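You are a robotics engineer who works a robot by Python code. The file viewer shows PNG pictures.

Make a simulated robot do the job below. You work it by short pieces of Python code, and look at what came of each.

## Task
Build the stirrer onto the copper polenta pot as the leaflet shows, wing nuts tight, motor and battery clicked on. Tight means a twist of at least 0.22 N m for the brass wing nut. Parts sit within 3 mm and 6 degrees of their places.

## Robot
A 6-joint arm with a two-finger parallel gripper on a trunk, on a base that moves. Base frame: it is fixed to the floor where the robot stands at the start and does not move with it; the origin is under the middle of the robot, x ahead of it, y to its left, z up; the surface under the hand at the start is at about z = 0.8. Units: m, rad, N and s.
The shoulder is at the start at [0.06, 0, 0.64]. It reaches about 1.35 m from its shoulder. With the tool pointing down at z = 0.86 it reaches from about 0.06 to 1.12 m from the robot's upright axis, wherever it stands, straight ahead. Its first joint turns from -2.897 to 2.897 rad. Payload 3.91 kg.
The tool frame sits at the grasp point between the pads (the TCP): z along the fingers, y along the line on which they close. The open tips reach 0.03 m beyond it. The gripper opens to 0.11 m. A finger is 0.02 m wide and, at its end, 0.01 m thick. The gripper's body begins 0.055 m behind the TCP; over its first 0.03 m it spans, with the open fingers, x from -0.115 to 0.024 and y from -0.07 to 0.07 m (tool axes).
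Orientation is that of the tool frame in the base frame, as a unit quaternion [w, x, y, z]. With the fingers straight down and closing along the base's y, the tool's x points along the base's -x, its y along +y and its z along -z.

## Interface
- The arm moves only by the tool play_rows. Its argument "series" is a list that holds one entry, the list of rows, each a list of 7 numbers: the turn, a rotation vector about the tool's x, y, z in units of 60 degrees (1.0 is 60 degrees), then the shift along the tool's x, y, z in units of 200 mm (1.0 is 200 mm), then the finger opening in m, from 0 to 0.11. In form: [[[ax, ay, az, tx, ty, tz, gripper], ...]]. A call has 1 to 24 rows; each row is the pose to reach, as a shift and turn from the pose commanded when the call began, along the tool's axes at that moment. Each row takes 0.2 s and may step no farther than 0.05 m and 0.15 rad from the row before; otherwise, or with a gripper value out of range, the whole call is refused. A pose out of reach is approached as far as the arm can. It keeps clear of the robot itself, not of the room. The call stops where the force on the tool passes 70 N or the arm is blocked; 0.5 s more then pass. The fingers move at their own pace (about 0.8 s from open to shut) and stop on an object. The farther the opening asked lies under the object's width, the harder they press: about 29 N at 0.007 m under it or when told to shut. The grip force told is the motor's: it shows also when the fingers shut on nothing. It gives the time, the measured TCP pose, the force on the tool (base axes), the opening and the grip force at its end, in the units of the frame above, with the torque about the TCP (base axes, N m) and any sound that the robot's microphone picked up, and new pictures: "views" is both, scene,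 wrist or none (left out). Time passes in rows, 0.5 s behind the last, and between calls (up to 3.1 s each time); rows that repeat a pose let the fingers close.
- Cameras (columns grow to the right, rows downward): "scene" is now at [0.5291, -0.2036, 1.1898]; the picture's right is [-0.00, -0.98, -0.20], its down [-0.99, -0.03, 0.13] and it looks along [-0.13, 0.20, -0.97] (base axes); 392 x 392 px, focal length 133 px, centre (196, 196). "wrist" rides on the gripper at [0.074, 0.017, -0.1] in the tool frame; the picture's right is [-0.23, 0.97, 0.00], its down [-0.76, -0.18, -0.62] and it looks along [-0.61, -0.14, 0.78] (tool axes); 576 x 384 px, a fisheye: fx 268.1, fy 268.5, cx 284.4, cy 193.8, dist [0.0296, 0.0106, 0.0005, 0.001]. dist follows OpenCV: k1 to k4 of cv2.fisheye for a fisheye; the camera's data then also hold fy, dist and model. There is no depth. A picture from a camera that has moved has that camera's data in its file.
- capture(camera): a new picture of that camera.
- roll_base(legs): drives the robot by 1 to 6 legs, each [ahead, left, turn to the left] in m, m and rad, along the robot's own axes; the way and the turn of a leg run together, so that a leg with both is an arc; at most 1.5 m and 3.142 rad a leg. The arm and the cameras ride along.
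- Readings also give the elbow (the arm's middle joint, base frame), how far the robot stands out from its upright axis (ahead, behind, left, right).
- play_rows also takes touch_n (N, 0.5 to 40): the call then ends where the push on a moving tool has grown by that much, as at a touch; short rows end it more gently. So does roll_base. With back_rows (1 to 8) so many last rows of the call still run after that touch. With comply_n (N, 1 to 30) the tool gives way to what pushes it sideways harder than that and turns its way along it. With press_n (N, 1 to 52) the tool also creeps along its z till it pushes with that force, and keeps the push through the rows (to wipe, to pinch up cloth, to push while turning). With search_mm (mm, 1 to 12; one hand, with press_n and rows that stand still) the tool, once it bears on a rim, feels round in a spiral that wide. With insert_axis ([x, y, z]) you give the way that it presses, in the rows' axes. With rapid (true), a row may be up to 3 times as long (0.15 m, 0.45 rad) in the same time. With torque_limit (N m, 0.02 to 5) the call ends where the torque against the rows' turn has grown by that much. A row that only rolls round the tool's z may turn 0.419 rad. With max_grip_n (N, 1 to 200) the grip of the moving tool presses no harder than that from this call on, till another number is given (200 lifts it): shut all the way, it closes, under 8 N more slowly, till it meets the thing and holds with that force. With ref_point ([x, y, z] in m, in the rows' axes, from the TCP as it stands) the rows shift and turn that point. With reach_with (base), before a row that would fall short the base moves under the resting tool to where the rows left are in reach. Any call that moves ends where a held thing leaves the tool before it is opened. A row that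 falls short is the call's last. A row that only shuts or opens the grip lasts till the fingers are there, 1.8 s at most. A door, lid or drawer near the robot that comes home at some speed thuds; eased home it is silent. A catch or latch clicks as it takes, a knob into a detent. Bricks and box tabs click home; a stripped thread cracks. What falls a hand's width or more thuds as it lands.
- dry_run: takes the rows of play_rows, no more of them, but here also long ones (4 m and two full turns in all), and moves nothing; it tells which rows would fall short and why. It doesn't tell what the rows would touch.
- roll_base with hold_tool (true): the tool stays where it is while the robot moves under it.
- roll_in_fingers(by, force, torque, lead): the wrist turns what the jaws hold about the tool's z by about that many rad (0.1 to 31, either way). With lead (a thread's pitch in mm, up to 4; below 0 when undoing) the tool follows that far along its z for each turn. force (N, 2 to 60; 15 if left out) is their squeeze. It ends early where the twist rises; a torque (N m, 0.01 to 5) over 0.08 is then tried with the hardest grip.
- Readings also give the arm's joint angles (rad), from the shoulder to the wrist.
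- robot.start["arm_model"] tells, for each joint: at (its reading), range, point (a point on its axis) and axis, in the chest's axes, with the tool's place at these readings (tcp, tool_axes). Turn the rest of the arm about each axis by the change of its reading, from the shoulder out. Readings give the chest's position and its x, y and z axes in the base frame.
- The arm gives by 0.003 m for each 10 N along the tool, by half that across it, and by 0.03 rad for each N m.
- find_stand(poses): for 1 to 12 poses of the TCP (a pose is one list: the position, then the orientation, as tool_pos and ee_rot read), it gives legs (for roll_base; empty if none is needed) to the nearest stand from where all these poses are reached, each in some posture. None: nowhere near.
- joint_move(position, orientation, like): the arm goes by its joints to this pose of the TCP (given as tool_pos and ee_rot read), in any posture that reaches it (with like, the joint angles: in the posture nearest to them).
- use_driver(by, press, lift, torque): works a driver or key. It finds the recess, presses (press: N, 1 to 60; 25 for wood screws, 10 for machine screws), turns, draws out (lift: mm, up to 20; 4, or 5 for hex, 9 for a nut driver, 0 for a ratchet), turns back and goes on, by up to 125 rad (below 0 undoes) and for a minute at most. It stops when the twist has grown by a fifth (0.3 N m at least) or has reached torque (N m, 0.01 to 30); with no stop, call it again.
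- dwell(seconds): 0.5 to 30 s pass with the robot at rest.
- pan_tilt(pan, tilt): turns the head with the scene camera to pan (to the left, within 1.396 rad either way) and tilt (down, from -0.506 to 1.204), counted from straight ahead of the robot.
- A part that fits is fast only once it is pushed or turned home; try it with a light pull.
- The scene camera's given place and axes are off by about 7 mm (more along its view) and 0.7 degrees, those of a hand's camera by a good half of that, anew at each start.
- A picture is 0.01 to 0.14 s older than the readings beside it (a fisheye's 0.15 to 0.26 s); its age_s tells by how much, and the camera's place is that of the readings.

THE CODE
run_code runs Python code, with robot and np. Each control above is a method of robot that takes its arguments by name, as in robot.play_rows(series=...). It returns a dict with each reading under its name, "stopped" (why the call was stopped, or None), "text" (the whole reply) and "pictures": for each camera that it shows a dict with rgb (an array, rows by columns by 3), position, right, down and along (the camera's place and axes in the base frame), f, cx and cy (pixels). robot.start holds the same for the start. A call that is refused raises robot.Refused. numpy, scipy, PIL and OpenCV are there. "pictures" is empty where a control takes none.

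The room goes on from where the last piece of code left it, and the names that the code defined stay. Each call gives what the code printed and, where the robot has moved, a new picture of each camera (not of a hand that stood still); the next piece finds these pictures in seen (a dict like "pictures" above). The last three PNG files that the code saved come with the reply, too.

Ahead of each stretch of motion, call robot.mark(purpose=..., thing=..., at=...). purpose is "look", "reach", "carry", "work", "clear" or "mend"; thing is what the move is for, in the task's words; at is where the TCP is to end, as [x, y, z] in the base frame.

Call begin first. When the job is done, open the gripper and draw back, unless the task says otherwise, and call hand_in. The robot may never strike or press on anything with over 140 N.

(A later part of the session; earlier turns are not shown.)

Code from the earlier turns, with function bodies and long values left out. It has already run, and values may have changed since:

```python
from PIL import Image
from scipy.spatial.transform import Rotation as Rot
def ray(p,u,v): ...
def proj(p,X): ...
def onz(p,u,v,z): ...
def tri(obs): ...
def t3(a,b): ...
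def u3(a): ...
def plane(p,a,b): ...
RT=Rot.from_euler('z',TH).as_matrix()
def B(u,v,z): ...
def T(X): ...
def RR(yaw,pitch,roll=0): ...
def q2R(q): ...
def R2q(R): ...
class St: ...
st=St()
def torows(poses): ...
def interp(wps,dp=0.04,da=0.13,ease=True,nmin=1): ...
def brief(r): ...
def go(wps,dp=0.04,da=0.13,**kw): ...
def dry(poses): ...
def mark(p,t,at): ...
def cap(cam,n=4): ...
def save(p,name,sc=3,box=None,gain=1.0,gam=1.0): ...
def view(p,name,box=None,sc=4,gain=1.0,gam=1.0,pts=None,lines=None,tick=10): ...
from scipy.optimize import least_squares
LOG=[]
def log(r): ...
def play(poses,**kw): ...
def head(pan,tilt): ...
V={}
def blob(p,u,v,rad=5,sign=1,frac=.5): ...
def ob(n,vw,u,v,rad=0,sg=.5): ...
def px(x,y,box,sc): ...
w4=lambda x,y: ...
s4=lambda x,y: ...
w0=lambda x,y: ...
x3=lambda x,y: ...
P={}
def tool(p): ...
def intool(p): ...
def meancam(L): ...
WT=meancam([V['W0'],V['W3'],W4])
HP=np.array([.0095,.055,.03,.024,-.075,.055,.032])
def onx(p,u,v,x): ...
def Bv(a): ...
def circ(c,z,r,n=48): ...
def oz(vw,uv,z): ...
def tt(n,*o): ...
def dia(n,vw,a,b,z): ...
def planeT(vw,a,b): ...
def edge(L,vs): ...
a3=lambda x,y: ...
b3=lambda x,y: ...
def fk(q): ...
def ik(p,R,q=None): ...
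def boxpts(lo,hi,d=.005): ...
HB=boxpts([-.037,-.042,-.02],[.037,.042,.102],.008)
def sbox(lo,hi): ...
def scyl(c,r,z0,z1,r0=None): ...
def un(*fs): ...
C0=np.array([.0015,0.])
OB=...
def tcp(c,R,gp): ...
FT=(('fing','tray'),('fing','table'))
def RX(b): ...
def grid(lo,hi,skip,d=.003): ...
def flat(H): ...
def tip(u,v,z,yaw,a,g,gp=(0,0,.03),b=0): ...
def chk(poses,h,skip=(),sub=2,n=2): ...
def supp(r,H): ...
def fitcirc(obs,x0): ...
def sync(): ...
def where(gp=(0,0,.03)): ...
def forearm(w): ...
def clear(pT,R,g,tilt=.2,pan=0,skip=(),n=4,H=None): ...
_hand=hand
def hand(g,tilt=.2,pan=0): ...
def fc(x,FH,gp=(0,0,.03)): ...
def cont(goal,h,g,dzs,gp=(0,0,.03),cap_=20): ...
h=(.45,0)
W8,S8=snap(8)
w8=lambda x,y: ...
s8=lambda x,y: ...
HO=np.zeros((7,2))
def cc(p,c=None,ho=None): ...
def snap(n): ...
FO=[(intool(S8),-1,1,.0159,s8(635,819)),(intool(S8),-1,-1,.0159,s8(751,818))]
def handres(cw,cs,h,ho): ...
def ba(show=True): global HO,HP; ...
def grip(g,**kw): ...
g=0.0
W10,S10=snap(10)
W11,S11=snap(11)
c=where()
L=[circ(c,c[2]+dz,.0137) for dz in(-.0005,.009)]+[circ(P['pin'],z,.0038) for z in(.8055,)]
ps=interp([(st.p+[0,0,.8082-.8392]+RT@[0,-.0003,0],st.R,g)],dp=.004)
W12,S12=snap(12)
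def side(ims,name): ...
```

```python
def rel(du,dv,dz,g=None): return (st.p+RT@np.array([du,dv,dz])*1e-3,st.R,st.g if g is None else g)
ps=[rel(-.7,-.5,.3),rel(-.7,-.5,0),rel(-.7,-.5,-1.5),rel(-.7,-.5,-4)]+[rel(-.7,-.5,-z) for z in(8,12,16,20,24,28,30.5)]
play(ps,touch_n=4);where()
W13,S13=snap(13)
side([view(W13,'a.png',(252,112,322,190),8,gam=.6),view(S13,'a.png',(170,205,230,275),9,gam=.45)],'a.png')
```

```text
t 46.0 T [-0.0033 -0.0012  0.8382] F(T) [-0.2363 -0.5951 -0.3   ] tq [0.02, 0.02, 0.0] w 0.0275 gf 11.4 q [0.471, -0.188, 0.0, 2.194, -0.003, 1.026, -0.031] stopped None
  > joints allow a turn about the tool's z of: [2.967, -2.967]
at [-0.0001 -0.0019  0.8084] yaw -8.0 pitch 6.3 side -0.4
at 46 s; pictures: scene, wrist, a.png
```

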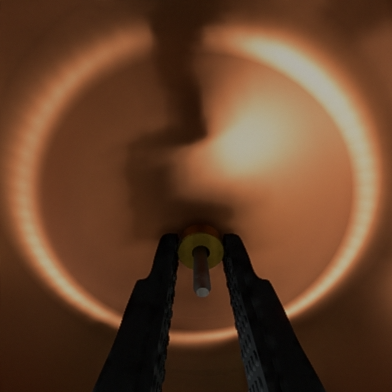

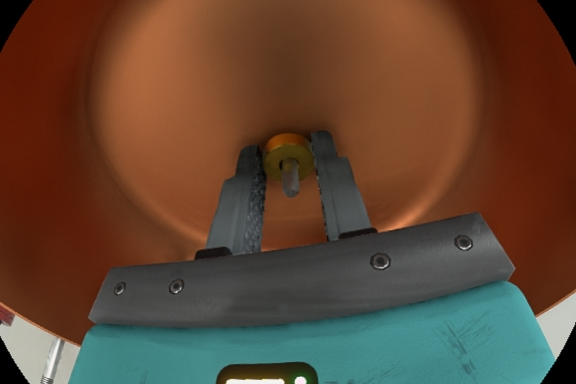

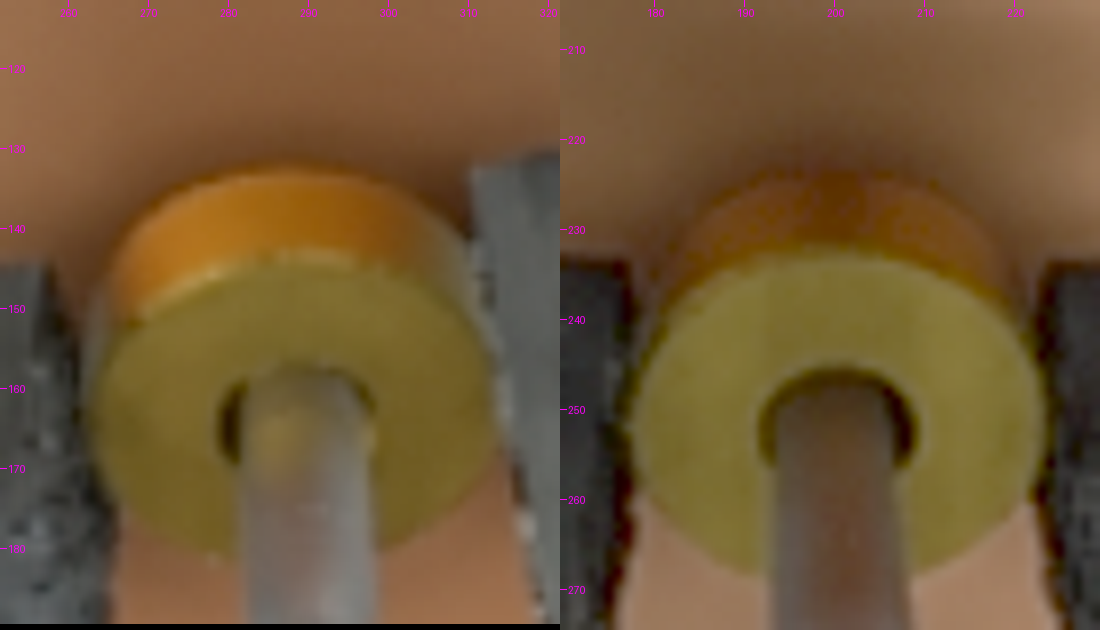

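```python
seen_=set()
for r in LOG:
    pan,tilt=r['head pan, tilt'];R=q2R(r['ee_rot']);Rh=Rot.from_euler('x',-pan).as_matrix()@Rot.from_euler('y',tilt).as_matrix()
    d=(R@Rh).T@[1,0,0];piv=np.array(r['tool_pos'])+R@[-.085,0,-.129];val=r['stands out'][0]+r['robot x, y, heading'][0]-piv[0]
    k=tuple(np.round(d,1))
    if k in seen_: continue
    seen_.add(k);sp=supp(r,hand(r['width'],tilt,pan))
    print(d,'meas %.4f model %.4f'%(val,(HB@d).max()),'others',{k:round(v-sp[1],3) for k,v in sp[0].items() if k!='head' and v>sp[1]-.012})
OB['pin']=un(scyl(P['pin'],.004,.8,.841),scyl(P['pin'],.014,.8,.816))
gp=(0,0,.016)
for a in(33,36,40,45):
  for zg in(.915,.93):
    p,R,_=tip(*P['padtop'][:2],zg,0,a,.03,gp);print(a,zg,clear(T(p),R,.03,*h,skip=(('fing','paddle'),),n=2),end=' | ')
    print([clear(T(tip(*C0,zg+dz,0,a,.03,gp)[0]),R,.01,*h,n=1)[0] for dz in(.004,.06,.11)])
```

```text
[-0.9917  0.0004 -0.1286] meas 0.0377 model 0.0393 others {}
[-0.7984  0.2949  0.5249] meas 0.0891 model 0.0955 others {}
[-0.9489  0.297  -0.1064] meas 0.0462 model 0.0497 others {}
[-0.8279  0.1384 -0.5435] meas 0.0274 model 0.0473 others {}
[ 0.9647 -0.1108 -0.2391] meas 0.1654 model 0.0451 others {'wcam': 0.005}
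[ 0.9262 -0.0242 -0.3763] meas 0.1580 model 0.0428 others {'wcam': 0.003}
[ 0.9193 -0.0645 -0.3883] meas 0.1557 model 0.0445 others {'wcam': 0.003}
[ 0.1027  0.2127 -0.9717] meas 0.0473 model 0.0322 others {'body': -0.002, 'wj': -0.008}
[-0.1831  0.9818 -0.0512] meas 0.0475 model 0.0490 others {'body': -0.002, 'wj': -0.008}
[-0.852   0.4242 -0.3068] meas 0.0426 model 0.0555 others {}
33 0.915 [(22.6, 'head', 'wall'), (23.5, 'head', 'paddle')] | [(8.3, 'head', 'shelf'), (1.2, 'head', 'shelf'), (23.0, 'head', 'leaflet')]
33 0.93 [(22.6, 'head', 'wall'), (38.3, 'head', 'paddle')] | [(6.4, 'head', 'shelf'), (-0.3, 'head', 'shelf'), (26.6, 'head', 'leaflet')]
36 0.915 [(23.7, 'head', 'paddle'), (26.4, 'head', 'wall')] | [(14.5, 'head', 'shelf'), (4.8, 'head', 'shelf'), (25.7, 'head', 'shelf')]
36 0.93 [(26.4, 'head', 'wall'), (38.3, 'head', 'paddle')] | [(11.8, 'head', 'shelf'), (3.5, 'head', 'shelf'), (30.9, 'head', 'leaflet')]
40 0.915 [(23.8, 'head', 'paddle'), (31.6, 'head', 'wall')] | [(23.3, 'head', 'shelf'), (9.6, 'head', 'shelf'), (29.2, 'head', 'shelf')]
40 0.93 [(31.6, 'head', 'wall'), (38.5, 'head', 'paddle')] | [(19.8, 'head', 'shelf'), (8.7, 'head', 'shelf'), (31.5, 'fing', 'shelf')]
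45 0.915 [(24.8, 'head', 'paddle'), (34.5, 'wcam', 'motor')] | [(18.8, 'wcam', 'pot'), (15.5, 'head', 'shelf'), (34.2, 'head', 'shelf')]
45 0.93 [(38.4, 'head', 'wall'), (38.7, 'head', 'paddle')] | [(28.7, 'head', 'shelf'), (15.4, 'head', 'shelf'), (30.3, 'fing', 'shelf')]
at 46 s; pictures: none, as the robot has not moved
```

```python
HB=np.r_[boxpts([-.042,-.034,.017],[.005,.034,.098],.006),boxpts([-.022,-.025,-.022],[.022,.025,.022],.008)]
BODY=np.r_[boxpts([-.024,-.056,-.076],[.024,.056,-.055]),boxpts([-.033,-.054,-.14],[.033,.054,-.077],.007),boxpts([-.085,-.025,-.152],[0,.025,-.106],.01)]
def hand(g,tilt=.2,pan=0):
    o=_hand(g,tilt,pan);o['wcam']=(o['wcam'][0],.022);o['wj']=(o['wj'][0],.066);return o
def chain(*segs):
    p0=(st.p,st.R,st.g);ps=[]
    for wps,kw in segs:
        ps+=interp(wps,**kw);st.p,st.R,st.g=ps[-1]
    st.p,st.R,st.g=p0;return ps
def blend(k=.5):
    st.p=st.p+k*(np.array(st.r['tool_pos'])-st.p);st.R=st.R@Rot.from_rotvec(k*Rot.from_matrix(st.R.T@q2R(st.r['ee_rot'])).as_rotvec()).as_matrix()
blend();g=.036;pu,pv=P['padtop'][:2]
ps=[rel(0,0,0,g)];st.g=g
ps+=chain(([tip(-.002,-.001,.835,-8,7,g),tip(-.04,0,.852,-8,10,g),tip(-.052,0,.88,-6,17,g)],dict(dp=.025,ease=False)),
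 ([tip(-.06,.0,.94,-4,26,g),tip(-.06,.08,.975,0,34,g),tip(-.04,.3,.98,0,38,g),tip(pu-.075,pv,.955,0,38,.03,gp),tip(pu-.035,pv,.932,0,38,.03,gp)],{}))
c=chk(ps,h,skip=());print([round(clear(T(p),R,g_,*h,skip=FT,n=1)[0][0]) for p,R,g_ in ps])
if chk(ps,h,skip=(('fing','pot'),('fing','pin')))>0:
    mark('clear','brass washer',ps[-1][0]);play(ps[:1],quiet=True);W14,S14=snap(14);view(W14,'b.png',(232,102,342,210),6,gam=.6)
    mark('reach','paddle',tip(pu,pv,.92,0,38,.03,gp)[0]);play(ps[1:]);where(gp)
    W15,S15=snap(15);L=[Bv([[pu,pv,.811],[pu,pv,.955]])]
    side([view(cc(W15),'a.png',(130,0,430,260),3,lines=L),view(cc(S15),'a.png',(60,80,340,330),3,lines=L,gain=1.5)],'a.png')
```

```text
21 rows; clearance [(2.2, 'fing', 'pot', 0), (3.5, 'wj', 'shelf', 0), (4.4, 'fing', 'pin', 1), (10.1, 'head', 'shelf', 4), (18.9, 'fing', 'paddle', 20)]
[2, 6, 13, 17, 10, 28, 30, 51, 47, 54, 57, 55, 52, 57, 54, 56, 62, 58, 48, 32, 19]
21 rows; clearance [(3.5, 'wj', 'shelf', 0), (10.1, 'head', 'shelf', 4), (13.1, 'wcam', 'pot', 0), (18.8, 'wj', 'leaflet', 1), (18.9, 'fing', 'paddle', 20)]
t 51.1 T [0.0607 0.4036 0.9429] F(T) [-0.773 -0.55   0.4  ] tq [0.0, 0.02, -0.02] w 0.0303 gf 0.0 q [-0.375, -0.112, 0.0, 2.002, -0.574, 0.787, 0.99] stopped None
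  > joints allow a turn about the tool's z of: [1.92, -4.014]
at [0.0705 0.4036 0.9303] yaw -0.1 pitch 38.0 side 0.2
at 51 s; pictures: scene, wrist, b.png, a.png
```

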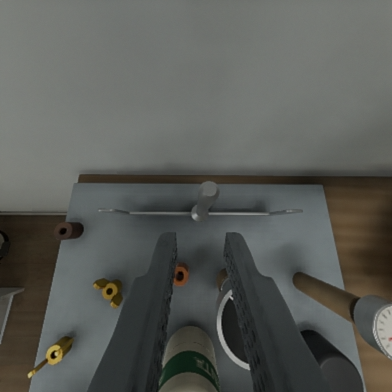

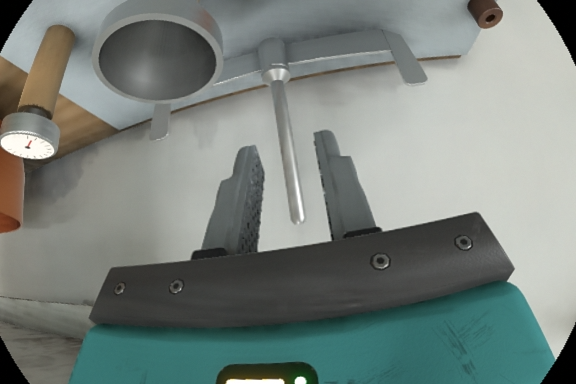

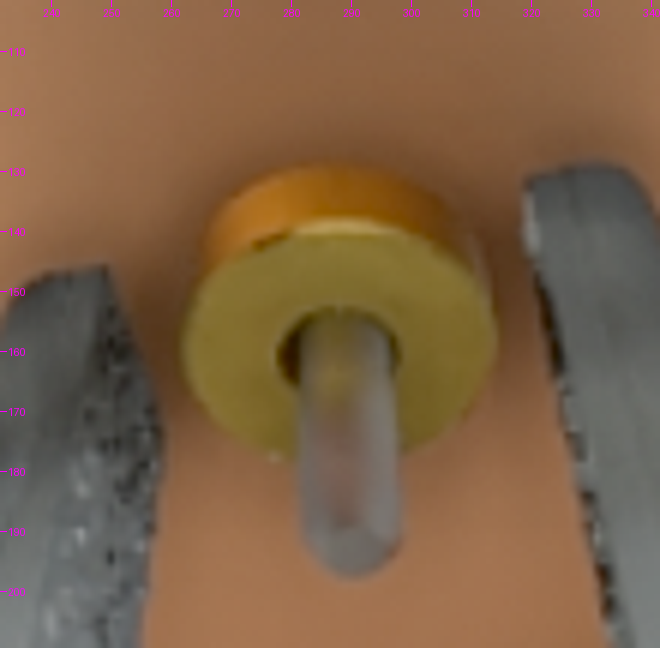

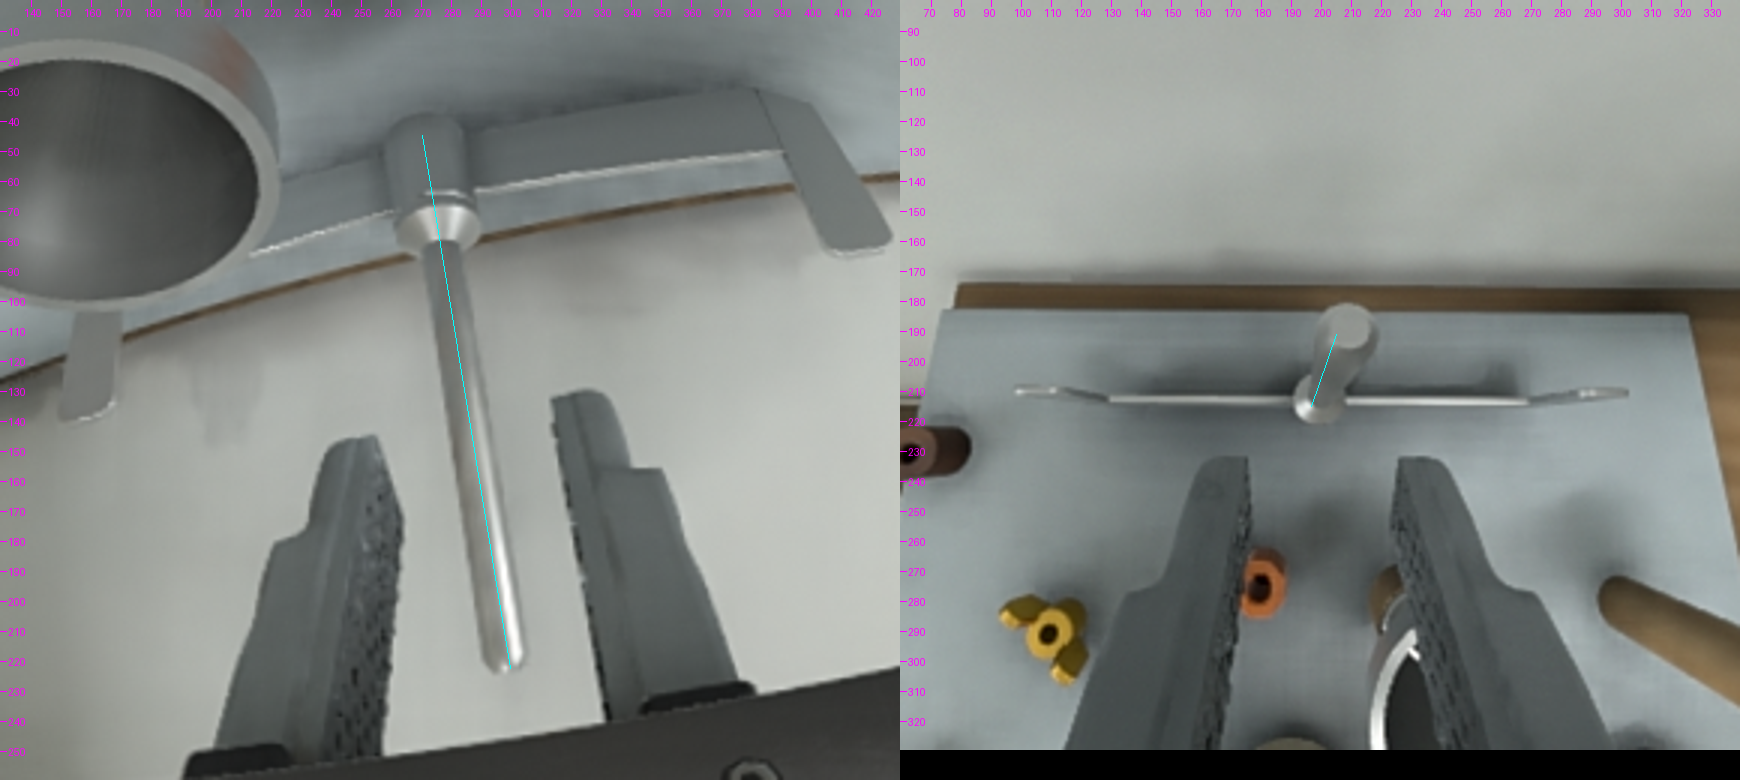

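```python
blend(.7)
a=tip(pu,.4005,.92,0,38,.026,gp)
ps=interp([a],dp=.018)+[(a[0],a[1],0.0)]
play(ps,max_grip_n=200);where(gp)
W16,S16=snap(16)
mark('carry','paddle',tip(*C0,.925,0,38,0,gp)[0])
go([rel(0,0,40)],dp=.015);where(gp)
W17,S17=snap(17)
side([view(W16,'a.png',(210,0,370,260),3),view(W17,'a.png',(210,0,370,260),3),view(S17,'a.png',(60,80,340,330),3,gain=1.5)],'a.png')
```

```text
t 53.8 T [0.0973 0.3994 0.9323] F(T) [ 0.3186  1.3522 -0.6   ] tq [0.08, -0.07, -0.03] w 0.0095 gf 28.9 q [-0.328, -0.065, 0.0, 1.974, -0.555, 0.745, 0.946] stopped None
  > joints allow a turn about the tool's z of: [2.094, -3.84]
at [0.1071 0.3994 0.9197] yaw -0.1 pitch 37.9 side 0.1
t 54.9 T [0.097  0.3999 0.9736] F(T) [ 0.5659 -0.1407 -2.2   ] tq [0.0, 0.05, 0.0] w 0.0095 gf 28.8 q [-0.328, -0.079, 0.0, 1.913, -0.517, 0.815, 0.89] stopped None
  > joints allow a turn about the tool's z of: [2.094, -3.84]
at [0.1068 0.3999 0.961 ] yaw 0.1 pitch 37.9 side -0.0
at 55 s; pictures: scene, wrist, a.png
```

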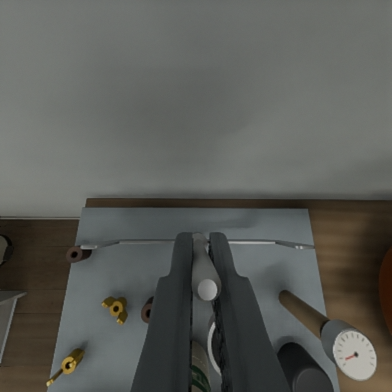

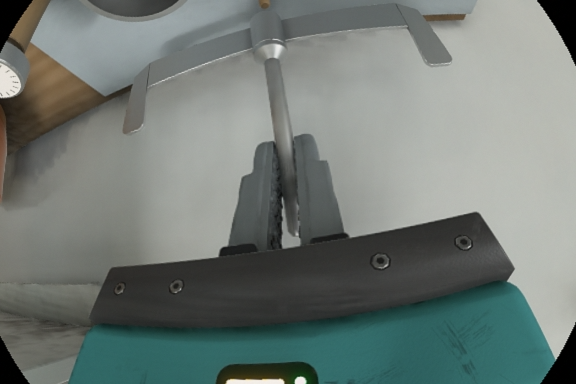

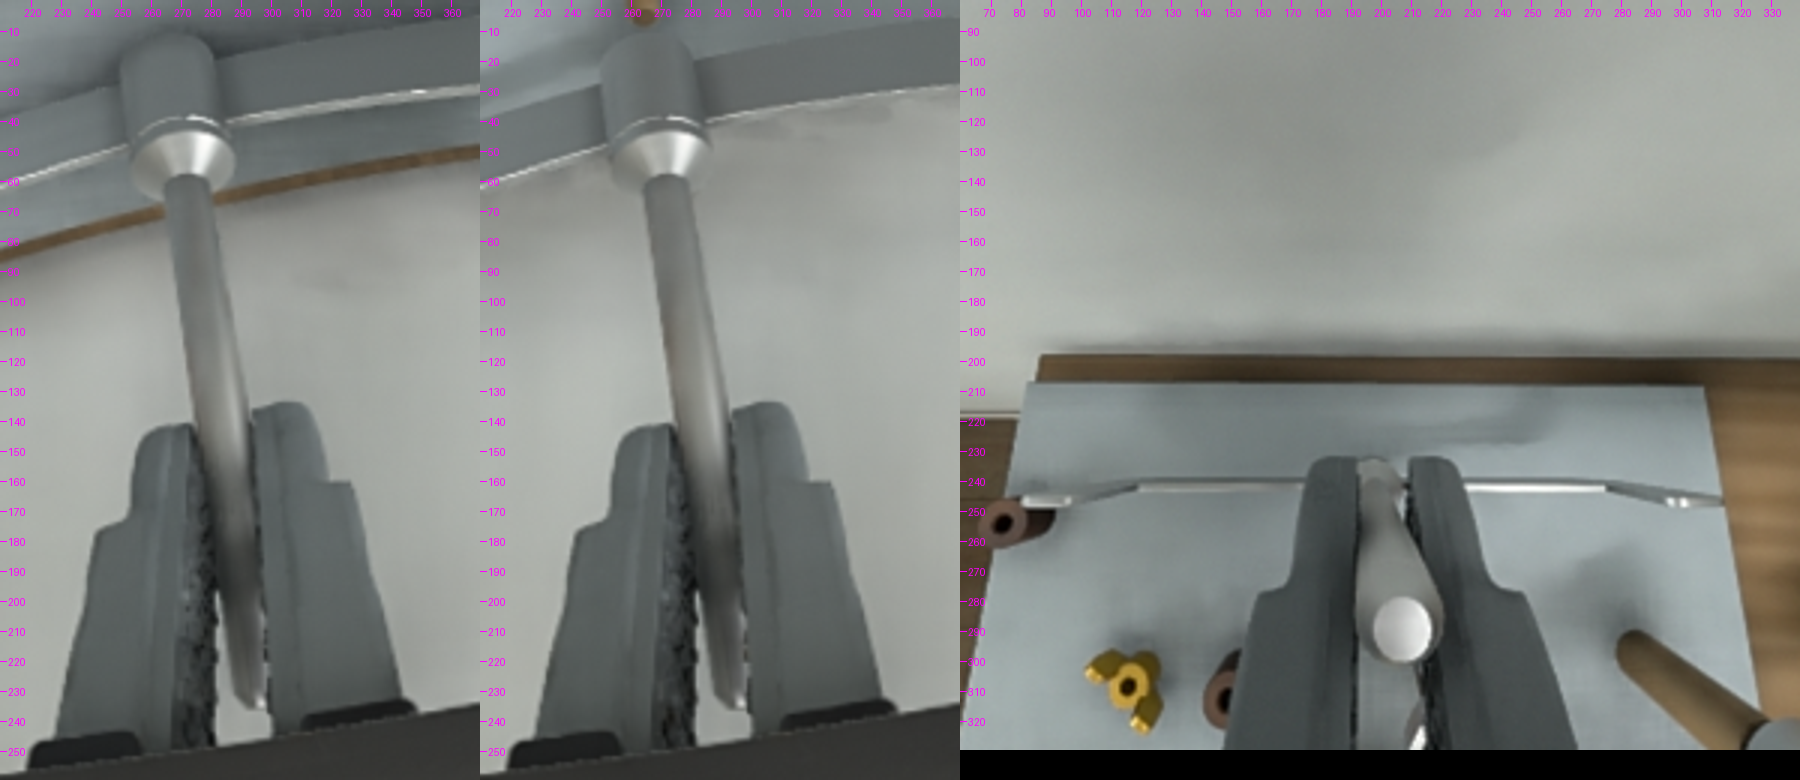

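```python
def cM(p): return np.stack([p['right'],p['down'],p['along']],1)
for k in [k for k in V if k[0]=='W' and 'r' in V[k]]:
    a=intool(V[k]);r=V[k]['r'];f=fk(r['joint angles']);b=intool(V['S'+k[1:]]) if 'r' in V.get('S'+k[1:],{}) else a
    print(k,np.round(a['position']*1e3,1),np.round(Rot.from_matrix(cM(WT).T@cM(a)).as_rotvec()*1e3,1),'S',np.round(b['position']*1e3,1),'fk-tool',np.round((f[0]-r['tool_pos'])@RT*1e3,1),r['robot x, y, heading'])
```

```text
W4 [  73.4   16.9 -100.4] [-1.  -0.7 -1.8] S [-90.6  -0.6 -28.7] fk-tool [-0.8  0.   0.8] [0.0009, -0.0003, -0.0]
W0 [  75.1   16.3 -100. ] [ 0.5 -0.8  0.3] S [  75.1   16.3 -100. ] fk-tool [-2.   0.8  0.7] [0.0009, -0.0003, -0.0]
W3 [  73.3   18.  -102.2] [0.4 1.4 1.5] S [-153.     0.8  -55. ] fk-tool [0.2 1.3 0.7] [0.0009, -0.0003, -0.0]
W5 [  73.2   16.9 -101.9] [ 0.3 -1.9 -0. ] S [ -80.1  -99.7 -111.7] fk-tool [-2.  -0.4  2.5] [0.0009, -0.0003, -0.0]
W6 [  71.8   17.1 -101.6] [2.3 0.8 0.7] S [ -80.1  -99.1 -112.2] fk-tool [ 0.1 -2.1  2.3] [0.0008, 0.0, -0.0]
W7 [  73.4   15.9 -100.7] [ 2.5 -3.2 -1.1] S [ -80.5  -99.8 -112.1] fk-tool [-2.8 -0.4  2. ] [0.0009, -0.0003, -0.0]
W8 [ 72.8  17.2 -99.5] [ 3.7 -2.  -0.2] S [-65.6   0.1 -30. ] fk-tool [-0.8  0.  -0.1] [0.0009, -0.0003, -0.0]
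W9 [ 74.6  17.9 -98.7] [ 0.4 -2.9 -1.3] S [-64.9   0.2 -30.1] fk-tool [-1.   1.2  0.4] [0.0009, -0.0003, -0.0]
W10 [  74.2   18.1 -101.9] [ 2.  -1.3 -1.1] S [-65.    0.5 -31.1] fk-tool [-0.5  1.1  2. ] [0.0009, -0.0003, -0.0]
W11 [  74.8   18.2 -101. ] [ 0.7 -4.9  0.3] S [-64.1  -0.5 -30.4] fk-tool [-2.3  1.   1.3] [0.0009, -0.0003, -0.0]
W12 [  74.2   15.5 -100. ] [ 3.6 -2.9 -0.7] S [-65.2  -1.3 -29.8] fk-tool [-1.   0.   0.6] [0.0009, -0.0003, -0.0]
W13 [  73.4   19.2 -100.4] [-0.2 -3.8 -0. ] S [-65.4   0.8 -30.4] fk-tool [-0.7  1.7  0.1] [0.0009, -0.0003, -0.0]
W14 [  75.4   17.5 -100.2] [ 0.3 -2.7 -0.3] S [-63.8  -0.  -30.3] fk-tool [-2.3  1.   0.6] [0.0009, -0.0003, -0.0]
W15 [  73.4   16.9 -100.3] [ 0.5 -4.1 -1.7] S [-64.6  -0.1 -30.5] fk-tool [-1.3 -0.9  2.2] [0.0009, -0.0003, -0.0]
W16 [  73.8   17.5 -102.8] [ 1.4 -1.1 -0.2] S [-64.    0.  -31.7] fk-tool [-3.  -0.3  2.7] [0.0009, -0.0003, -0.0]
W17 [  73.5   16.9 -101.3] [ 2.4 -4.8  0.8] S [-64.   -1.3 -30.7] fk-tool [-2.8 -1.5  1.3] [0.0009, -0.0003, -0.0]
at 55 s; pictures: none, as the robot has not moved
```

```python
ks=[k[1:] for k in V if k[0]=='W' and 'r' in V[k] and k not in('W0',)]
WT=meancam([V['W'+k] for k in ks]);SH45=meancam([V['S'+k] for k in ks if int(k)>=8]);SH45['hg']=6
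def fuse(w,s_):
    r=w['r'];R=q2R(r['ee_rot']);Rw=Rot.from_matrix(cM(w)@cM(WT).T).as_matrix()
    R=R@Rot.from_rotvec(.25*Rot.from_matrix(R.T@Rw).as_rotvec()).as_matrix()
    pw=w['position']-R@WT['position'];pt=np.array(r['tool_pos']);std=abs(r['head pan, tilt'][1]-.45)<.02 and abs(r['head pan, tilt'][0])<.02
    p=.45*(s_['position']-R@SH45['position'])+.37*pt+.18*pw if std else .65*pt+.35*pw
    for c,Tn in((w,WT),(s_,SH45))[:2 if std else 1]:
        c['position']=p+R@Tn['position']
        for k in('right','down','along'):c[k]=R@Tn[k]
    for c in(w,s_): c['r']=dict(r,tool_pos=list(p),ee_rot=R2q(R))
    return p,R
for k in ks: fuse(V['W'+k],V['S'+k])
_snap=snap
def snap(n):
    w,s_=_snap(n);p,R=fuse(w,s_);st.r=dict(st.r,tool_pos=list(p),ee_rot=R2q(R));return w,s_
st.r=dict(st.r,tool_pos=W17['r']['tool_pos'],ee_rot=W17['r']['ee_rot'])
FO=[(intool(S8),*f[1:]) for f in FO]
ob('pin','W14',*px(352,549,(232,102),6),0,.7);ob('sp2','W15',491,18,5);ob('thermo','W15',28.5,146.5,3)
ba(['pin','sp2','thermo','studLtop','studRtop','padtop'])
side([view(W17,'a.png',(110,0,470,250),3),view(S17,'a.png',(160,215,240,310),8,gain=1.5)],'a.png')
view(S17,'b.png',(70,225,320,265),7,gain=1.5)
```

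```text
moved thermo W15 -1.110294117647058 0.3897058823529278
W [-0.002  -0.0016  0.0017 -0.0129  0.0039  0.0011] S [-0.0034  0.0005 -0.0056  0.0033  0.009  -0.005 ] ho [ 0.0006 -0.0004  0.0004 -0.0004  0.0002 -0.0011 -0.0038  0.0031  0.0013
 -0.0029  0.     -0.      0.0036  0.0067]
hand [ 0.0094  0.0562  0.0303  0.0232 -0.0641  0.0467  0.0256] 2.3
sp2 [0.0832 0.5824 0.8299] [1.  0.8 0.9] maxres 0.4
thermo [0.0165 0.2616 0.9012] [0.2 0.3 0.4] maxres 0.6
padtop [0.1068 0.4008 0.9532] [0.8 0.5 0.9] maxres 1.0
studLtop [0.0012 0.1521 0.9486] [0.5 0.5 0.6] maxres 0.3
studRtop [ 0.0004 -0.1537  0.9494] [0.5 0.7 0.9] maxres 0.8
pin [ 0.0021 -0.0009  0.8395] [0.5 0.4 0.9] maxres 0.7
at 55 s; pictures: a.png, b.png
```

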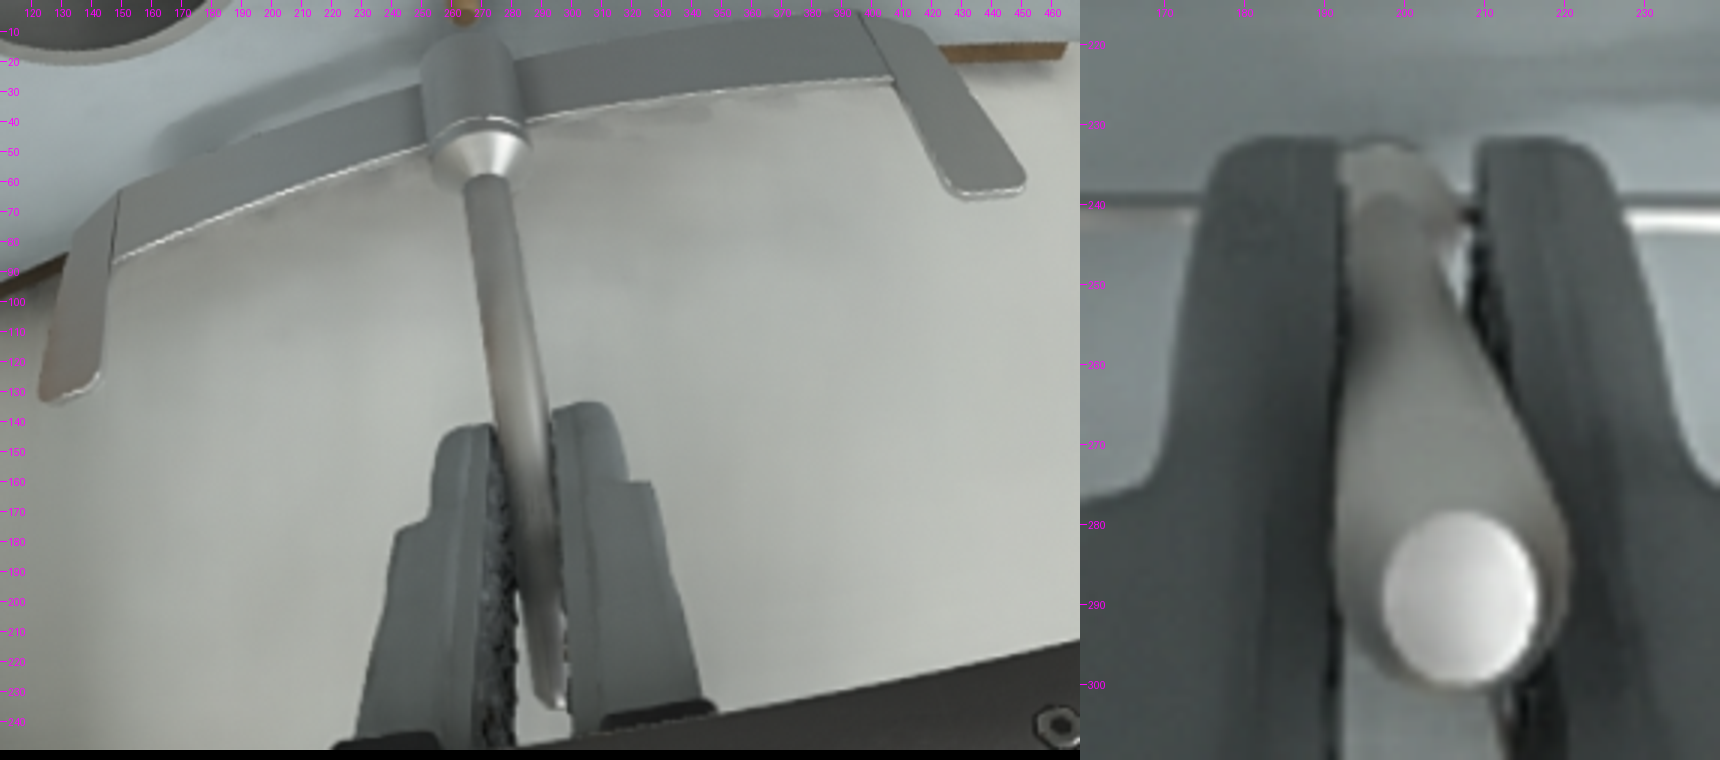

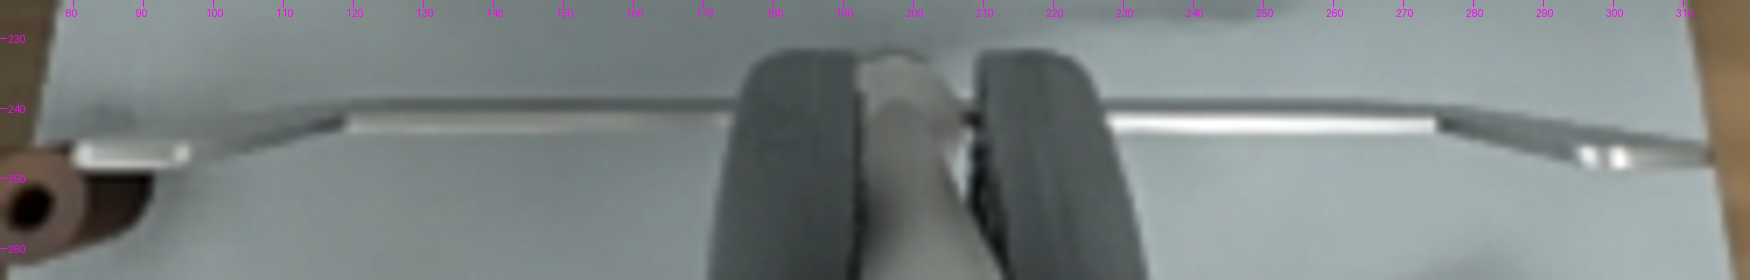

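```python
def fixS(p,uvL,uvR):
    # head play: turn the picture so that the fingertips' middle lies where it should
    global HO
    tp,tR=tool(p);wd=p['r']['width']/2+.0015;m=(np.array(uvL)+uvR)/2
    def f(o):
        q=cc(dict(p,hg=0),None,np.array([o]));return np.mean([proj(q,tp+tR@[-HP[0],y,HP[2]]) for y in(wd,-wd)],0)-m
    o=least_squares(f,[0,0],x_scale=.01).x;p['ho']=o;return o
_cc=cc
def cc(p,c=None,ho=None):
    if isinstance(p,str): p=V[p]
    if ho is None and 'ho' in p: return _cc(dict(p,hg=0),c,np.array([p['ho']]))
    return _cc(p,c,ho)
print(fixS(S17,(191.8,231.5),(209,231.5)))
w=lambda x,y:px(x,y,(110,0),3)
top=tt('top',('W17',w(552,703)),('S17',(207,289.3)))
kl=tt('kneeL',('W17',w(894,81)),('S17',(119,242.2)));kr=tt('kneeR',('W17',w(113,263)),('S17',(274.6,242.3)))
tl=tt('tipL',('W17',w(988,197)),('S17',(88.3,246.6)));tr=tt('tipR',('W17',w(69,395)),('S17',(304.3,247)))
ax=top-(kl+kr)/2;print(ax,np.degrees(ax[:2]/ax[2]),(kl+kr)/2,(tl+tr)/2,kl-kr,tl-tr);where(gp)
```

```text
[-0.0027 -0.0031]
top [0.1067 0.3982 0.995 ] [[1.5, -0.4], [2.4, 0.5]]
kneeL [0.1064 0.4917 0.8792] [[-0.4, -0.1], [-0.3, 0.0]]
kneeR [0.1065 0.3084 0.8787] [[0.2, -0.2], [0.2, 0.0]]
tipL [0.1069 0.5003 0.9133] [[0.1, 0.1], [0.1, -0.0]]
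tipR [0.1064 0.2993 0.9121] [[0.9, -0.8], [1.2, 0.3]]
[ 0.0002 -0.0018  0.116 ] [ 0.1205 -0.9103] [0.1065 0.4    0.879 ] [0.1066 0.3998 0.9127] [-0.0002  0.1833  0.0005] [0.0005 0.201  0.0012]
at [0.1065 0.3994 0.9609] yaw 0.1 pitch 37.8 side -0.0
at 55 s; pictures: none, as the robot has not moved
```

```python
def totool(XT):
    return (Bv(XT)-np.array(st.r['tool_pos']))@q2R(st.r['ee_rot'])
HELD={}
_hand2=hand
def hand(g,tilt=.2,pan=0):
    o=_hand2(max(g,HELD.get('w',0)),tilt,pan)
    if 'pts' in HELD:o['held']=(HELD['pts'],0)
    return o
hp=totool([.1065,.4002,.852]);OBpad=OB.pop('paddle');OB['peg']=scyl(P['padtop'],.005,.8,.835)
HELD.update(w=.01,pts=totool(np.r_[boxpts([.102,.291,.854],[.111,.509,.915]),boxpts([.096,.39,.852],[.117,.41,.89]),boxpts([.101,.394,.88],[.112,.405,.996])]))
blend(.7);g=0.0;C0=np.array([.0014,-.0009])
ps=chain(([tip(.098,.4,.915,0,37.8,g,hp),tip(.0,.38,.935,0,37.8,g,hp),tip(-.045,.3,.937,0,37.8,g,hp),tip(-.042,.03,.935,0,37.8,g,hp),tip(-.03,0,.92,0,37.8,g,hp)],{}),([tip(-.01,-.001,.88,0,37.8,g,hp),tip(*C0,.856,0,37.8,g,hp),tip(*C0,.846,0,37.8,g,hp)],dict(dp=.025)))
c=chk(ps,h,skip=('pin',))
if c>8:
    play(ps);W18,S18=snap(18);c=where(hp)
    L=[circ(c,c[2],.0102),circ(C0,.8155,.0137),circ(C0,.8155,.0038),circ(C0,.84,.0038)]
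    side([view(cc(W18),'a.png',(225,0,305,80),10,lines=L),view(W18,'a.png',(225,0,305,80),10)],'a.png')
```

```text
21 rows; clearance [(-2.0, 'held', 'pot', 20), (4.1, 'head', 'shelf', 19), (18.1, 'held', 'earR', 17), (21.5, 'held', 'earL', 15), (25.4, 'head', 'wall', 0)]
at 55 s; pictures: none, as the robot has not moved
```

```python
play(ps);W18,S18=snap(18);c=where(hp)
L=[circ(c,c[2],.0102),circ(C0,.8155,.0137),circ(C0,.8155,.0038),circ(C0,.84,.0038)]
side([view(cc(W18),'a.png',(225,0,305,80),10,lines=L),view(W18,'a.png',(225,0,305,80),10)],'a.png')
```

```text
t 59.6 T [-0.0073 -0.0031  0.9678] F(T) [ 0.3295 -0.7358 -2.5   ] tq [-0.01, 0.03, 0.0] w 0.0095 gf 29.3 q [0.543, -0.417, 0.0, 2.203, 0.227, 0.723, -0.367] stopped None
  > joints allow a turn about the tool's z of: [3.316, -2.618]
at [ 0.0024 -0.0021  0.8458] yaw 0.1 pitch 37.9 side -0.1
at 60 s; pictures: scene, wrist, a.png
```

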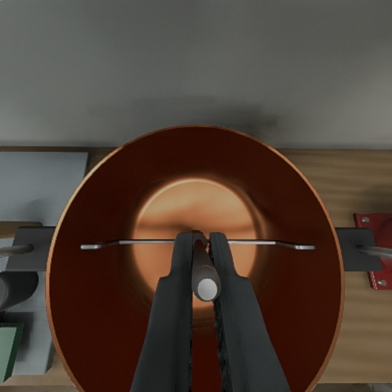

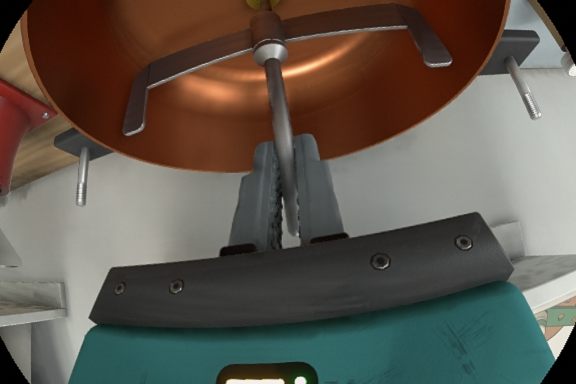

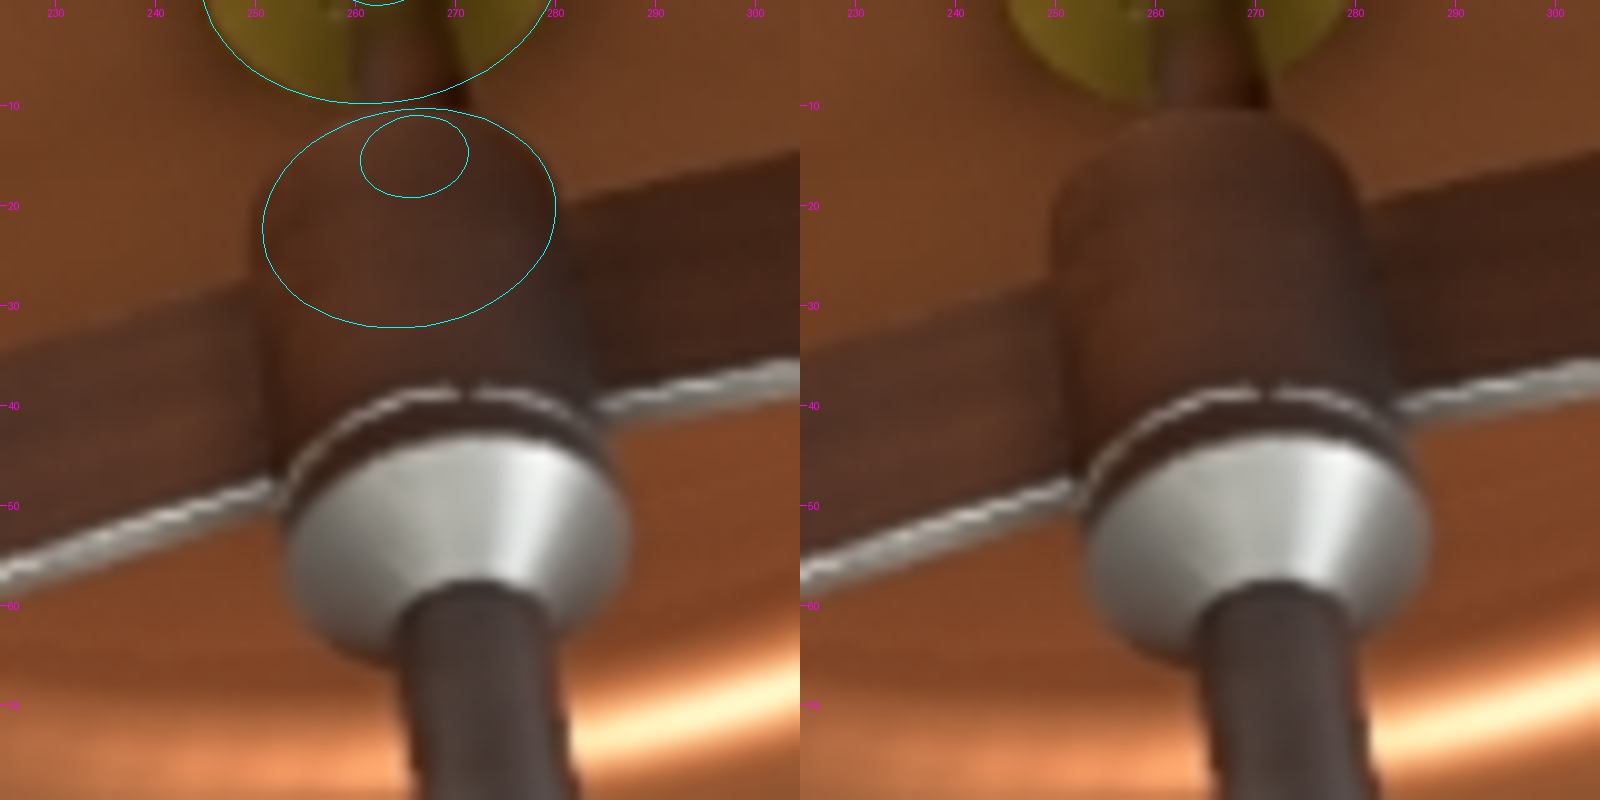

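```python
ps=[rel(-.8,1.4,-z) for z in(1,3,5,7,10,14,18,22,26,29,31,33)]
play(ps,touch_n=3);W19,S19=snap(19);c=where(hp)
L=[circ(c,c[2],.0102),circ(C0,.8155,.0137)]
side([view(cc(W19),'a.png',(225,0,305,80),8,lines=L),view(W18,'a.png',(50,120,120,215),7),view(W18,'a.png',(480,20,560,130),6)],'a.png')
```

```text
t 62.4 T [-0.0084 -0.0019  0.9387] F(T) [-0.5421  1.0891 -2.1   ] tq [0.07, 0.0, 0.0] w 0.0095 gf 29.3 q [0.543, -0.414, 0.0, 2.25, 0.243, 0.674, -0.386] stopped stopped in row 12: the force on the tool changed by as much as was asked; the commanded pose now lies on the row's line, as far along as the tool got
  > joints allow a turn about the tool's z of: [3.316, -2.618]
  > stopped in row 12: the force on the tool changed by as much as was asked; the commanded pose now lies on the row's line, as far along as the tool got
at [ 0.0011 -0.0009  0.8179] yaw 0.0 pitch 37.8 side -0.0
at 62 s; pictures: scene, wrist, a.png
```

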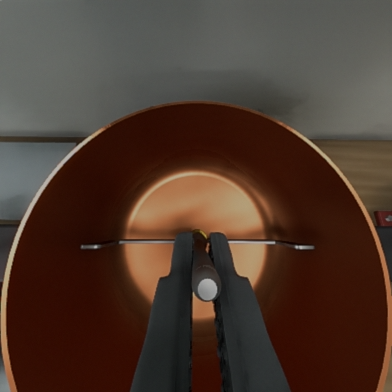

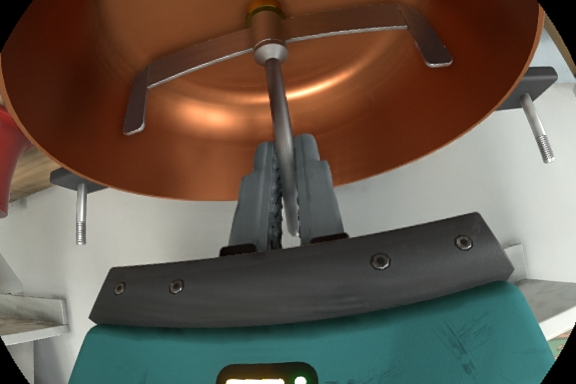

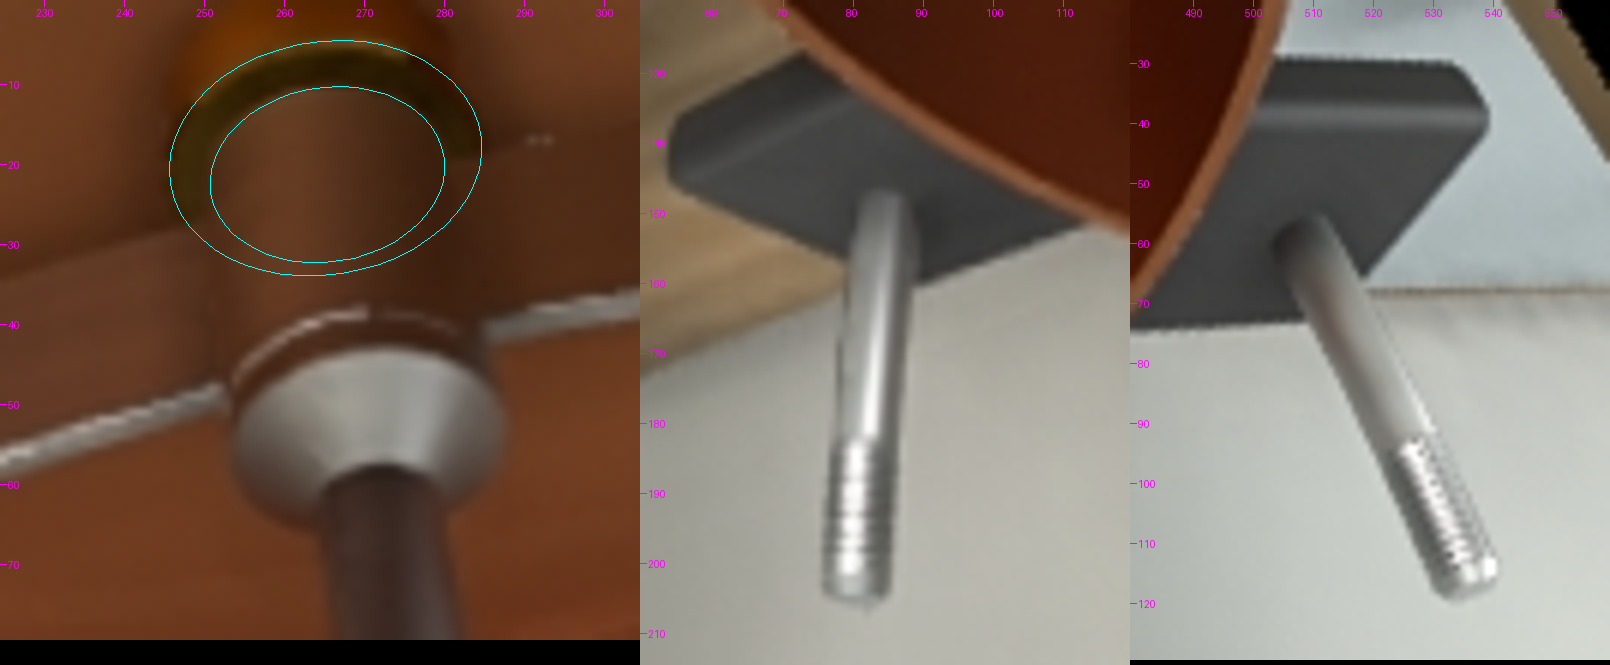

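```python
ob('studRtop','W18',*px(856-640,588,(50,120),7));ob('studLtop','W18',*px(1466-1130,579,(480,20),6))
ob('studLbase','W18',*px(1302-1130,238,(480,20),6),0,.8);ob('studRbase','W18',*px(886-640,210,(50,120),7),0,.8);ob('studRbase','W3',157.5,70.5,0,.8);ob('studRbase','W0',*x3(566,303),0,1)
ba(['studRtop','studLtop','studLbase','studRbase','pin','sp1','sp2','wn1','wn2','coup'])
HELD.clear();OB['paddle']=un(scyl(C0,.0055,.81,.961),sbox([-.002,-.109,.817],[.005,.109,.881]))
gs=(0,0,.018)
for n in('sp1','sp2'):
    print(n,[(yaw,clear(T(tip(*P[n][:2],.8278,yaw,38,.036,gs)[0]),RR(yaw,38),.036,*h,skip=FT+(n,),n=1)[0]) for yaw in range(-75,16,15)])
for n in('studLtop','studRtop'):
    print(n,[(yaw,min(clear(T(tip(*P[n][:2],z,yaw,38,.036,gs)[0]),RR(yaw,38),.032,*h,skip=(('fing','studL'),('fing','studR')),n=1)[0] for z in(.93,.95,.972))) for yaw in range(-45,46,15)])
```

```text
W [-0.0021 -0.0016  0.0017 -0.0128  0.004   0.0012] S [-0.0035  0.0005 -0.0057  0.0035  0.009  -0.0054] ho [ 0.0007 -0.0004  0.0006 -0.0007  0.0004 -0.0011 -0.0038  0.0029  0.0011
 -0.0027 -0.     -0.      0.0034  0.0071]
hand [ 0.0094  0.0562  0.0302  0.0233 -0.0642  0.0466  0.0256] 2.3
sp1 [0.0082 0.4654 0.8291] [0.3 0.3 0.7] maxres 0.6
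sp2 [0.0831 0.5823 0.8301] [1.  0.7 0.9] maxres 0.4
coup [0.0302 0.426  0.8314] [0.3 0.3 0.7] maxres 0.3
wn1 [0.0103 0.5147 0.8233] [0.6 0.4 1.1] maxres 0.3
wn2 [-0.054   0.5689  0.8233] [0.5 0.6 1.1] maxres 0.4
studLtop [0.0008 0.1525 0.949 ] [0.5 0.4 0.4] maxres 0.4
studLbase [0.0008 0.1516 0.9073] [0.6 0.5 0.6] maxres 2.0
studRtop [ 0.0009 -0.1536  0.9491] [0.4 0.6 0.5] maxres 0.9
pin [ 0.002  -0.0009  0.8396] [0.5 0.4 0.9] maxres 0.7
studRbase [ 0.0026 -0.1555  0.9056] [0.9 1.7 1.2] maxres 0.5
sp1 [(-75, (5.9, 'fing', 'wn1')), (-60, (2.0, 'fing', 'wn1')), (-45, (-2.0, 'fing', 'wn1')), (-30, (-3.1, 'fing', 'wn1')), (-15, (-10.5, 'body', 'motor')), (0, (-10.5, 'body', 'motor')), (15, (-10.5, 'body', 'motor'))]
sp2 [(-75, (39.5, 'body', 'wall')), (-60, (38.3, 'head', 'wall')), (-45, (35.8, 'head', 'wall')), (-30, (36.7, 'head', 'wall')), (-15, (36.2, 'body', 'wn1')), (0, (22.9, 'wcam', 'wn2')), (15, (21.0, 'wcam', 'wn2'))]
studLtop [(-45, (-7.2, 'head', 'shelf')), (-30, (-5.8, 'head', 'shelf')), (-15, (-2.4, 'head', 'shelf')), (0, (1.4, 'fing', 'pot')), (15, (-2.4, 'head', 'shelf')), (30, (-5.8, 'head', 'shelf')), (45, (-7.2, 'head', 'shelf'))]
studRtop [(-45, (-7.3, 'head', 'shelf')), (-30, (-5.9, 'head', 'shelf')), (-15, (-2.5, 'head', 'shelf')), (0, (1.4, 'fing', 'pot')), (15, (-2.5, 'head', 'shelf')), (30, (-5.9, 'head', 'shelf')), (45, (-7.3, 'head', 'shelf'))]
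at 62 s; pictures: none, as the robot has not moved
```

```python
blend(.7);g=.03;A=40
def outway(): pass
ps=[rel(0,0,0,g)];st.g=g
ps+=chain(([tip(-.05,0,.96,0,38,g,gs),tip(-.075,.08,.975,0,A,.036,gs),tip(-.04,.36,.96,-8,A,.036,gs),tip(.06,.55,.89,-20,A,.036,gs),tip(*P['sp2'][:2],.852,-20,A,.036,gs)],{}))
c=chk(ps,h,skip=(('fing','paddle'),))
if c>5:
    mark('clear','paddle',ps[2][0]);play(ps[:1],quiet=True);mark('reach','spacer',tip(*P['sp2'][:2],.827,-20,A,.036,gs)[0]);play(ps[1:])
    h=(.6,0);head(0,.6)
    W20,S20=snap(20);where(gs);L=[circ(P['sp2'],z,.012) for z in(.811,.83)]
    side([view(cc(W20),'a.png',(220,70,360,210),6,lines=L),view(cc(S20),'a.png',(130,150,270,290),6,lines=L,gain=1.5)],'a.png');print(intool(S20)['position'],intool(S20)['along'])
```

```text
20 rows; clearance [(6.0, 'fing', 'sp2', 19), (12.1, 'head', 'shelf', 0), (29.6, 'head', 'leaflet', 0), (32.0, 'fing', 'funnel', 14), (40.3, 'fing', 'wn1', 18)]
t 68.5 T [0.0737 0.5862 0.865 ] F(T) [-0.3027 -0.72   -0.1   ] tq [0.0, -0.03, -0.02] w 0.0366 gf 0.0 q [-0.625, 0.213, 0.0, 1.785, -0.789, 1.054, 1.644] stopped None
  > joints allow a turn about the tool's z of: [1.222, -4.538]
head [-0.002, 0.524] [0.776, 0.305, 0.476, 0.305] [0.6, -0.6, -0.4] None
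at [0.0847 0.5829 0.8511] yaw -19.9 pitch 40.2 side -0.0
[-0.057   0.0005 -0.0331] [ 0.4993 -0.0002  0.8664]
at 70 s; pictures: scene, wrist, a.png
```

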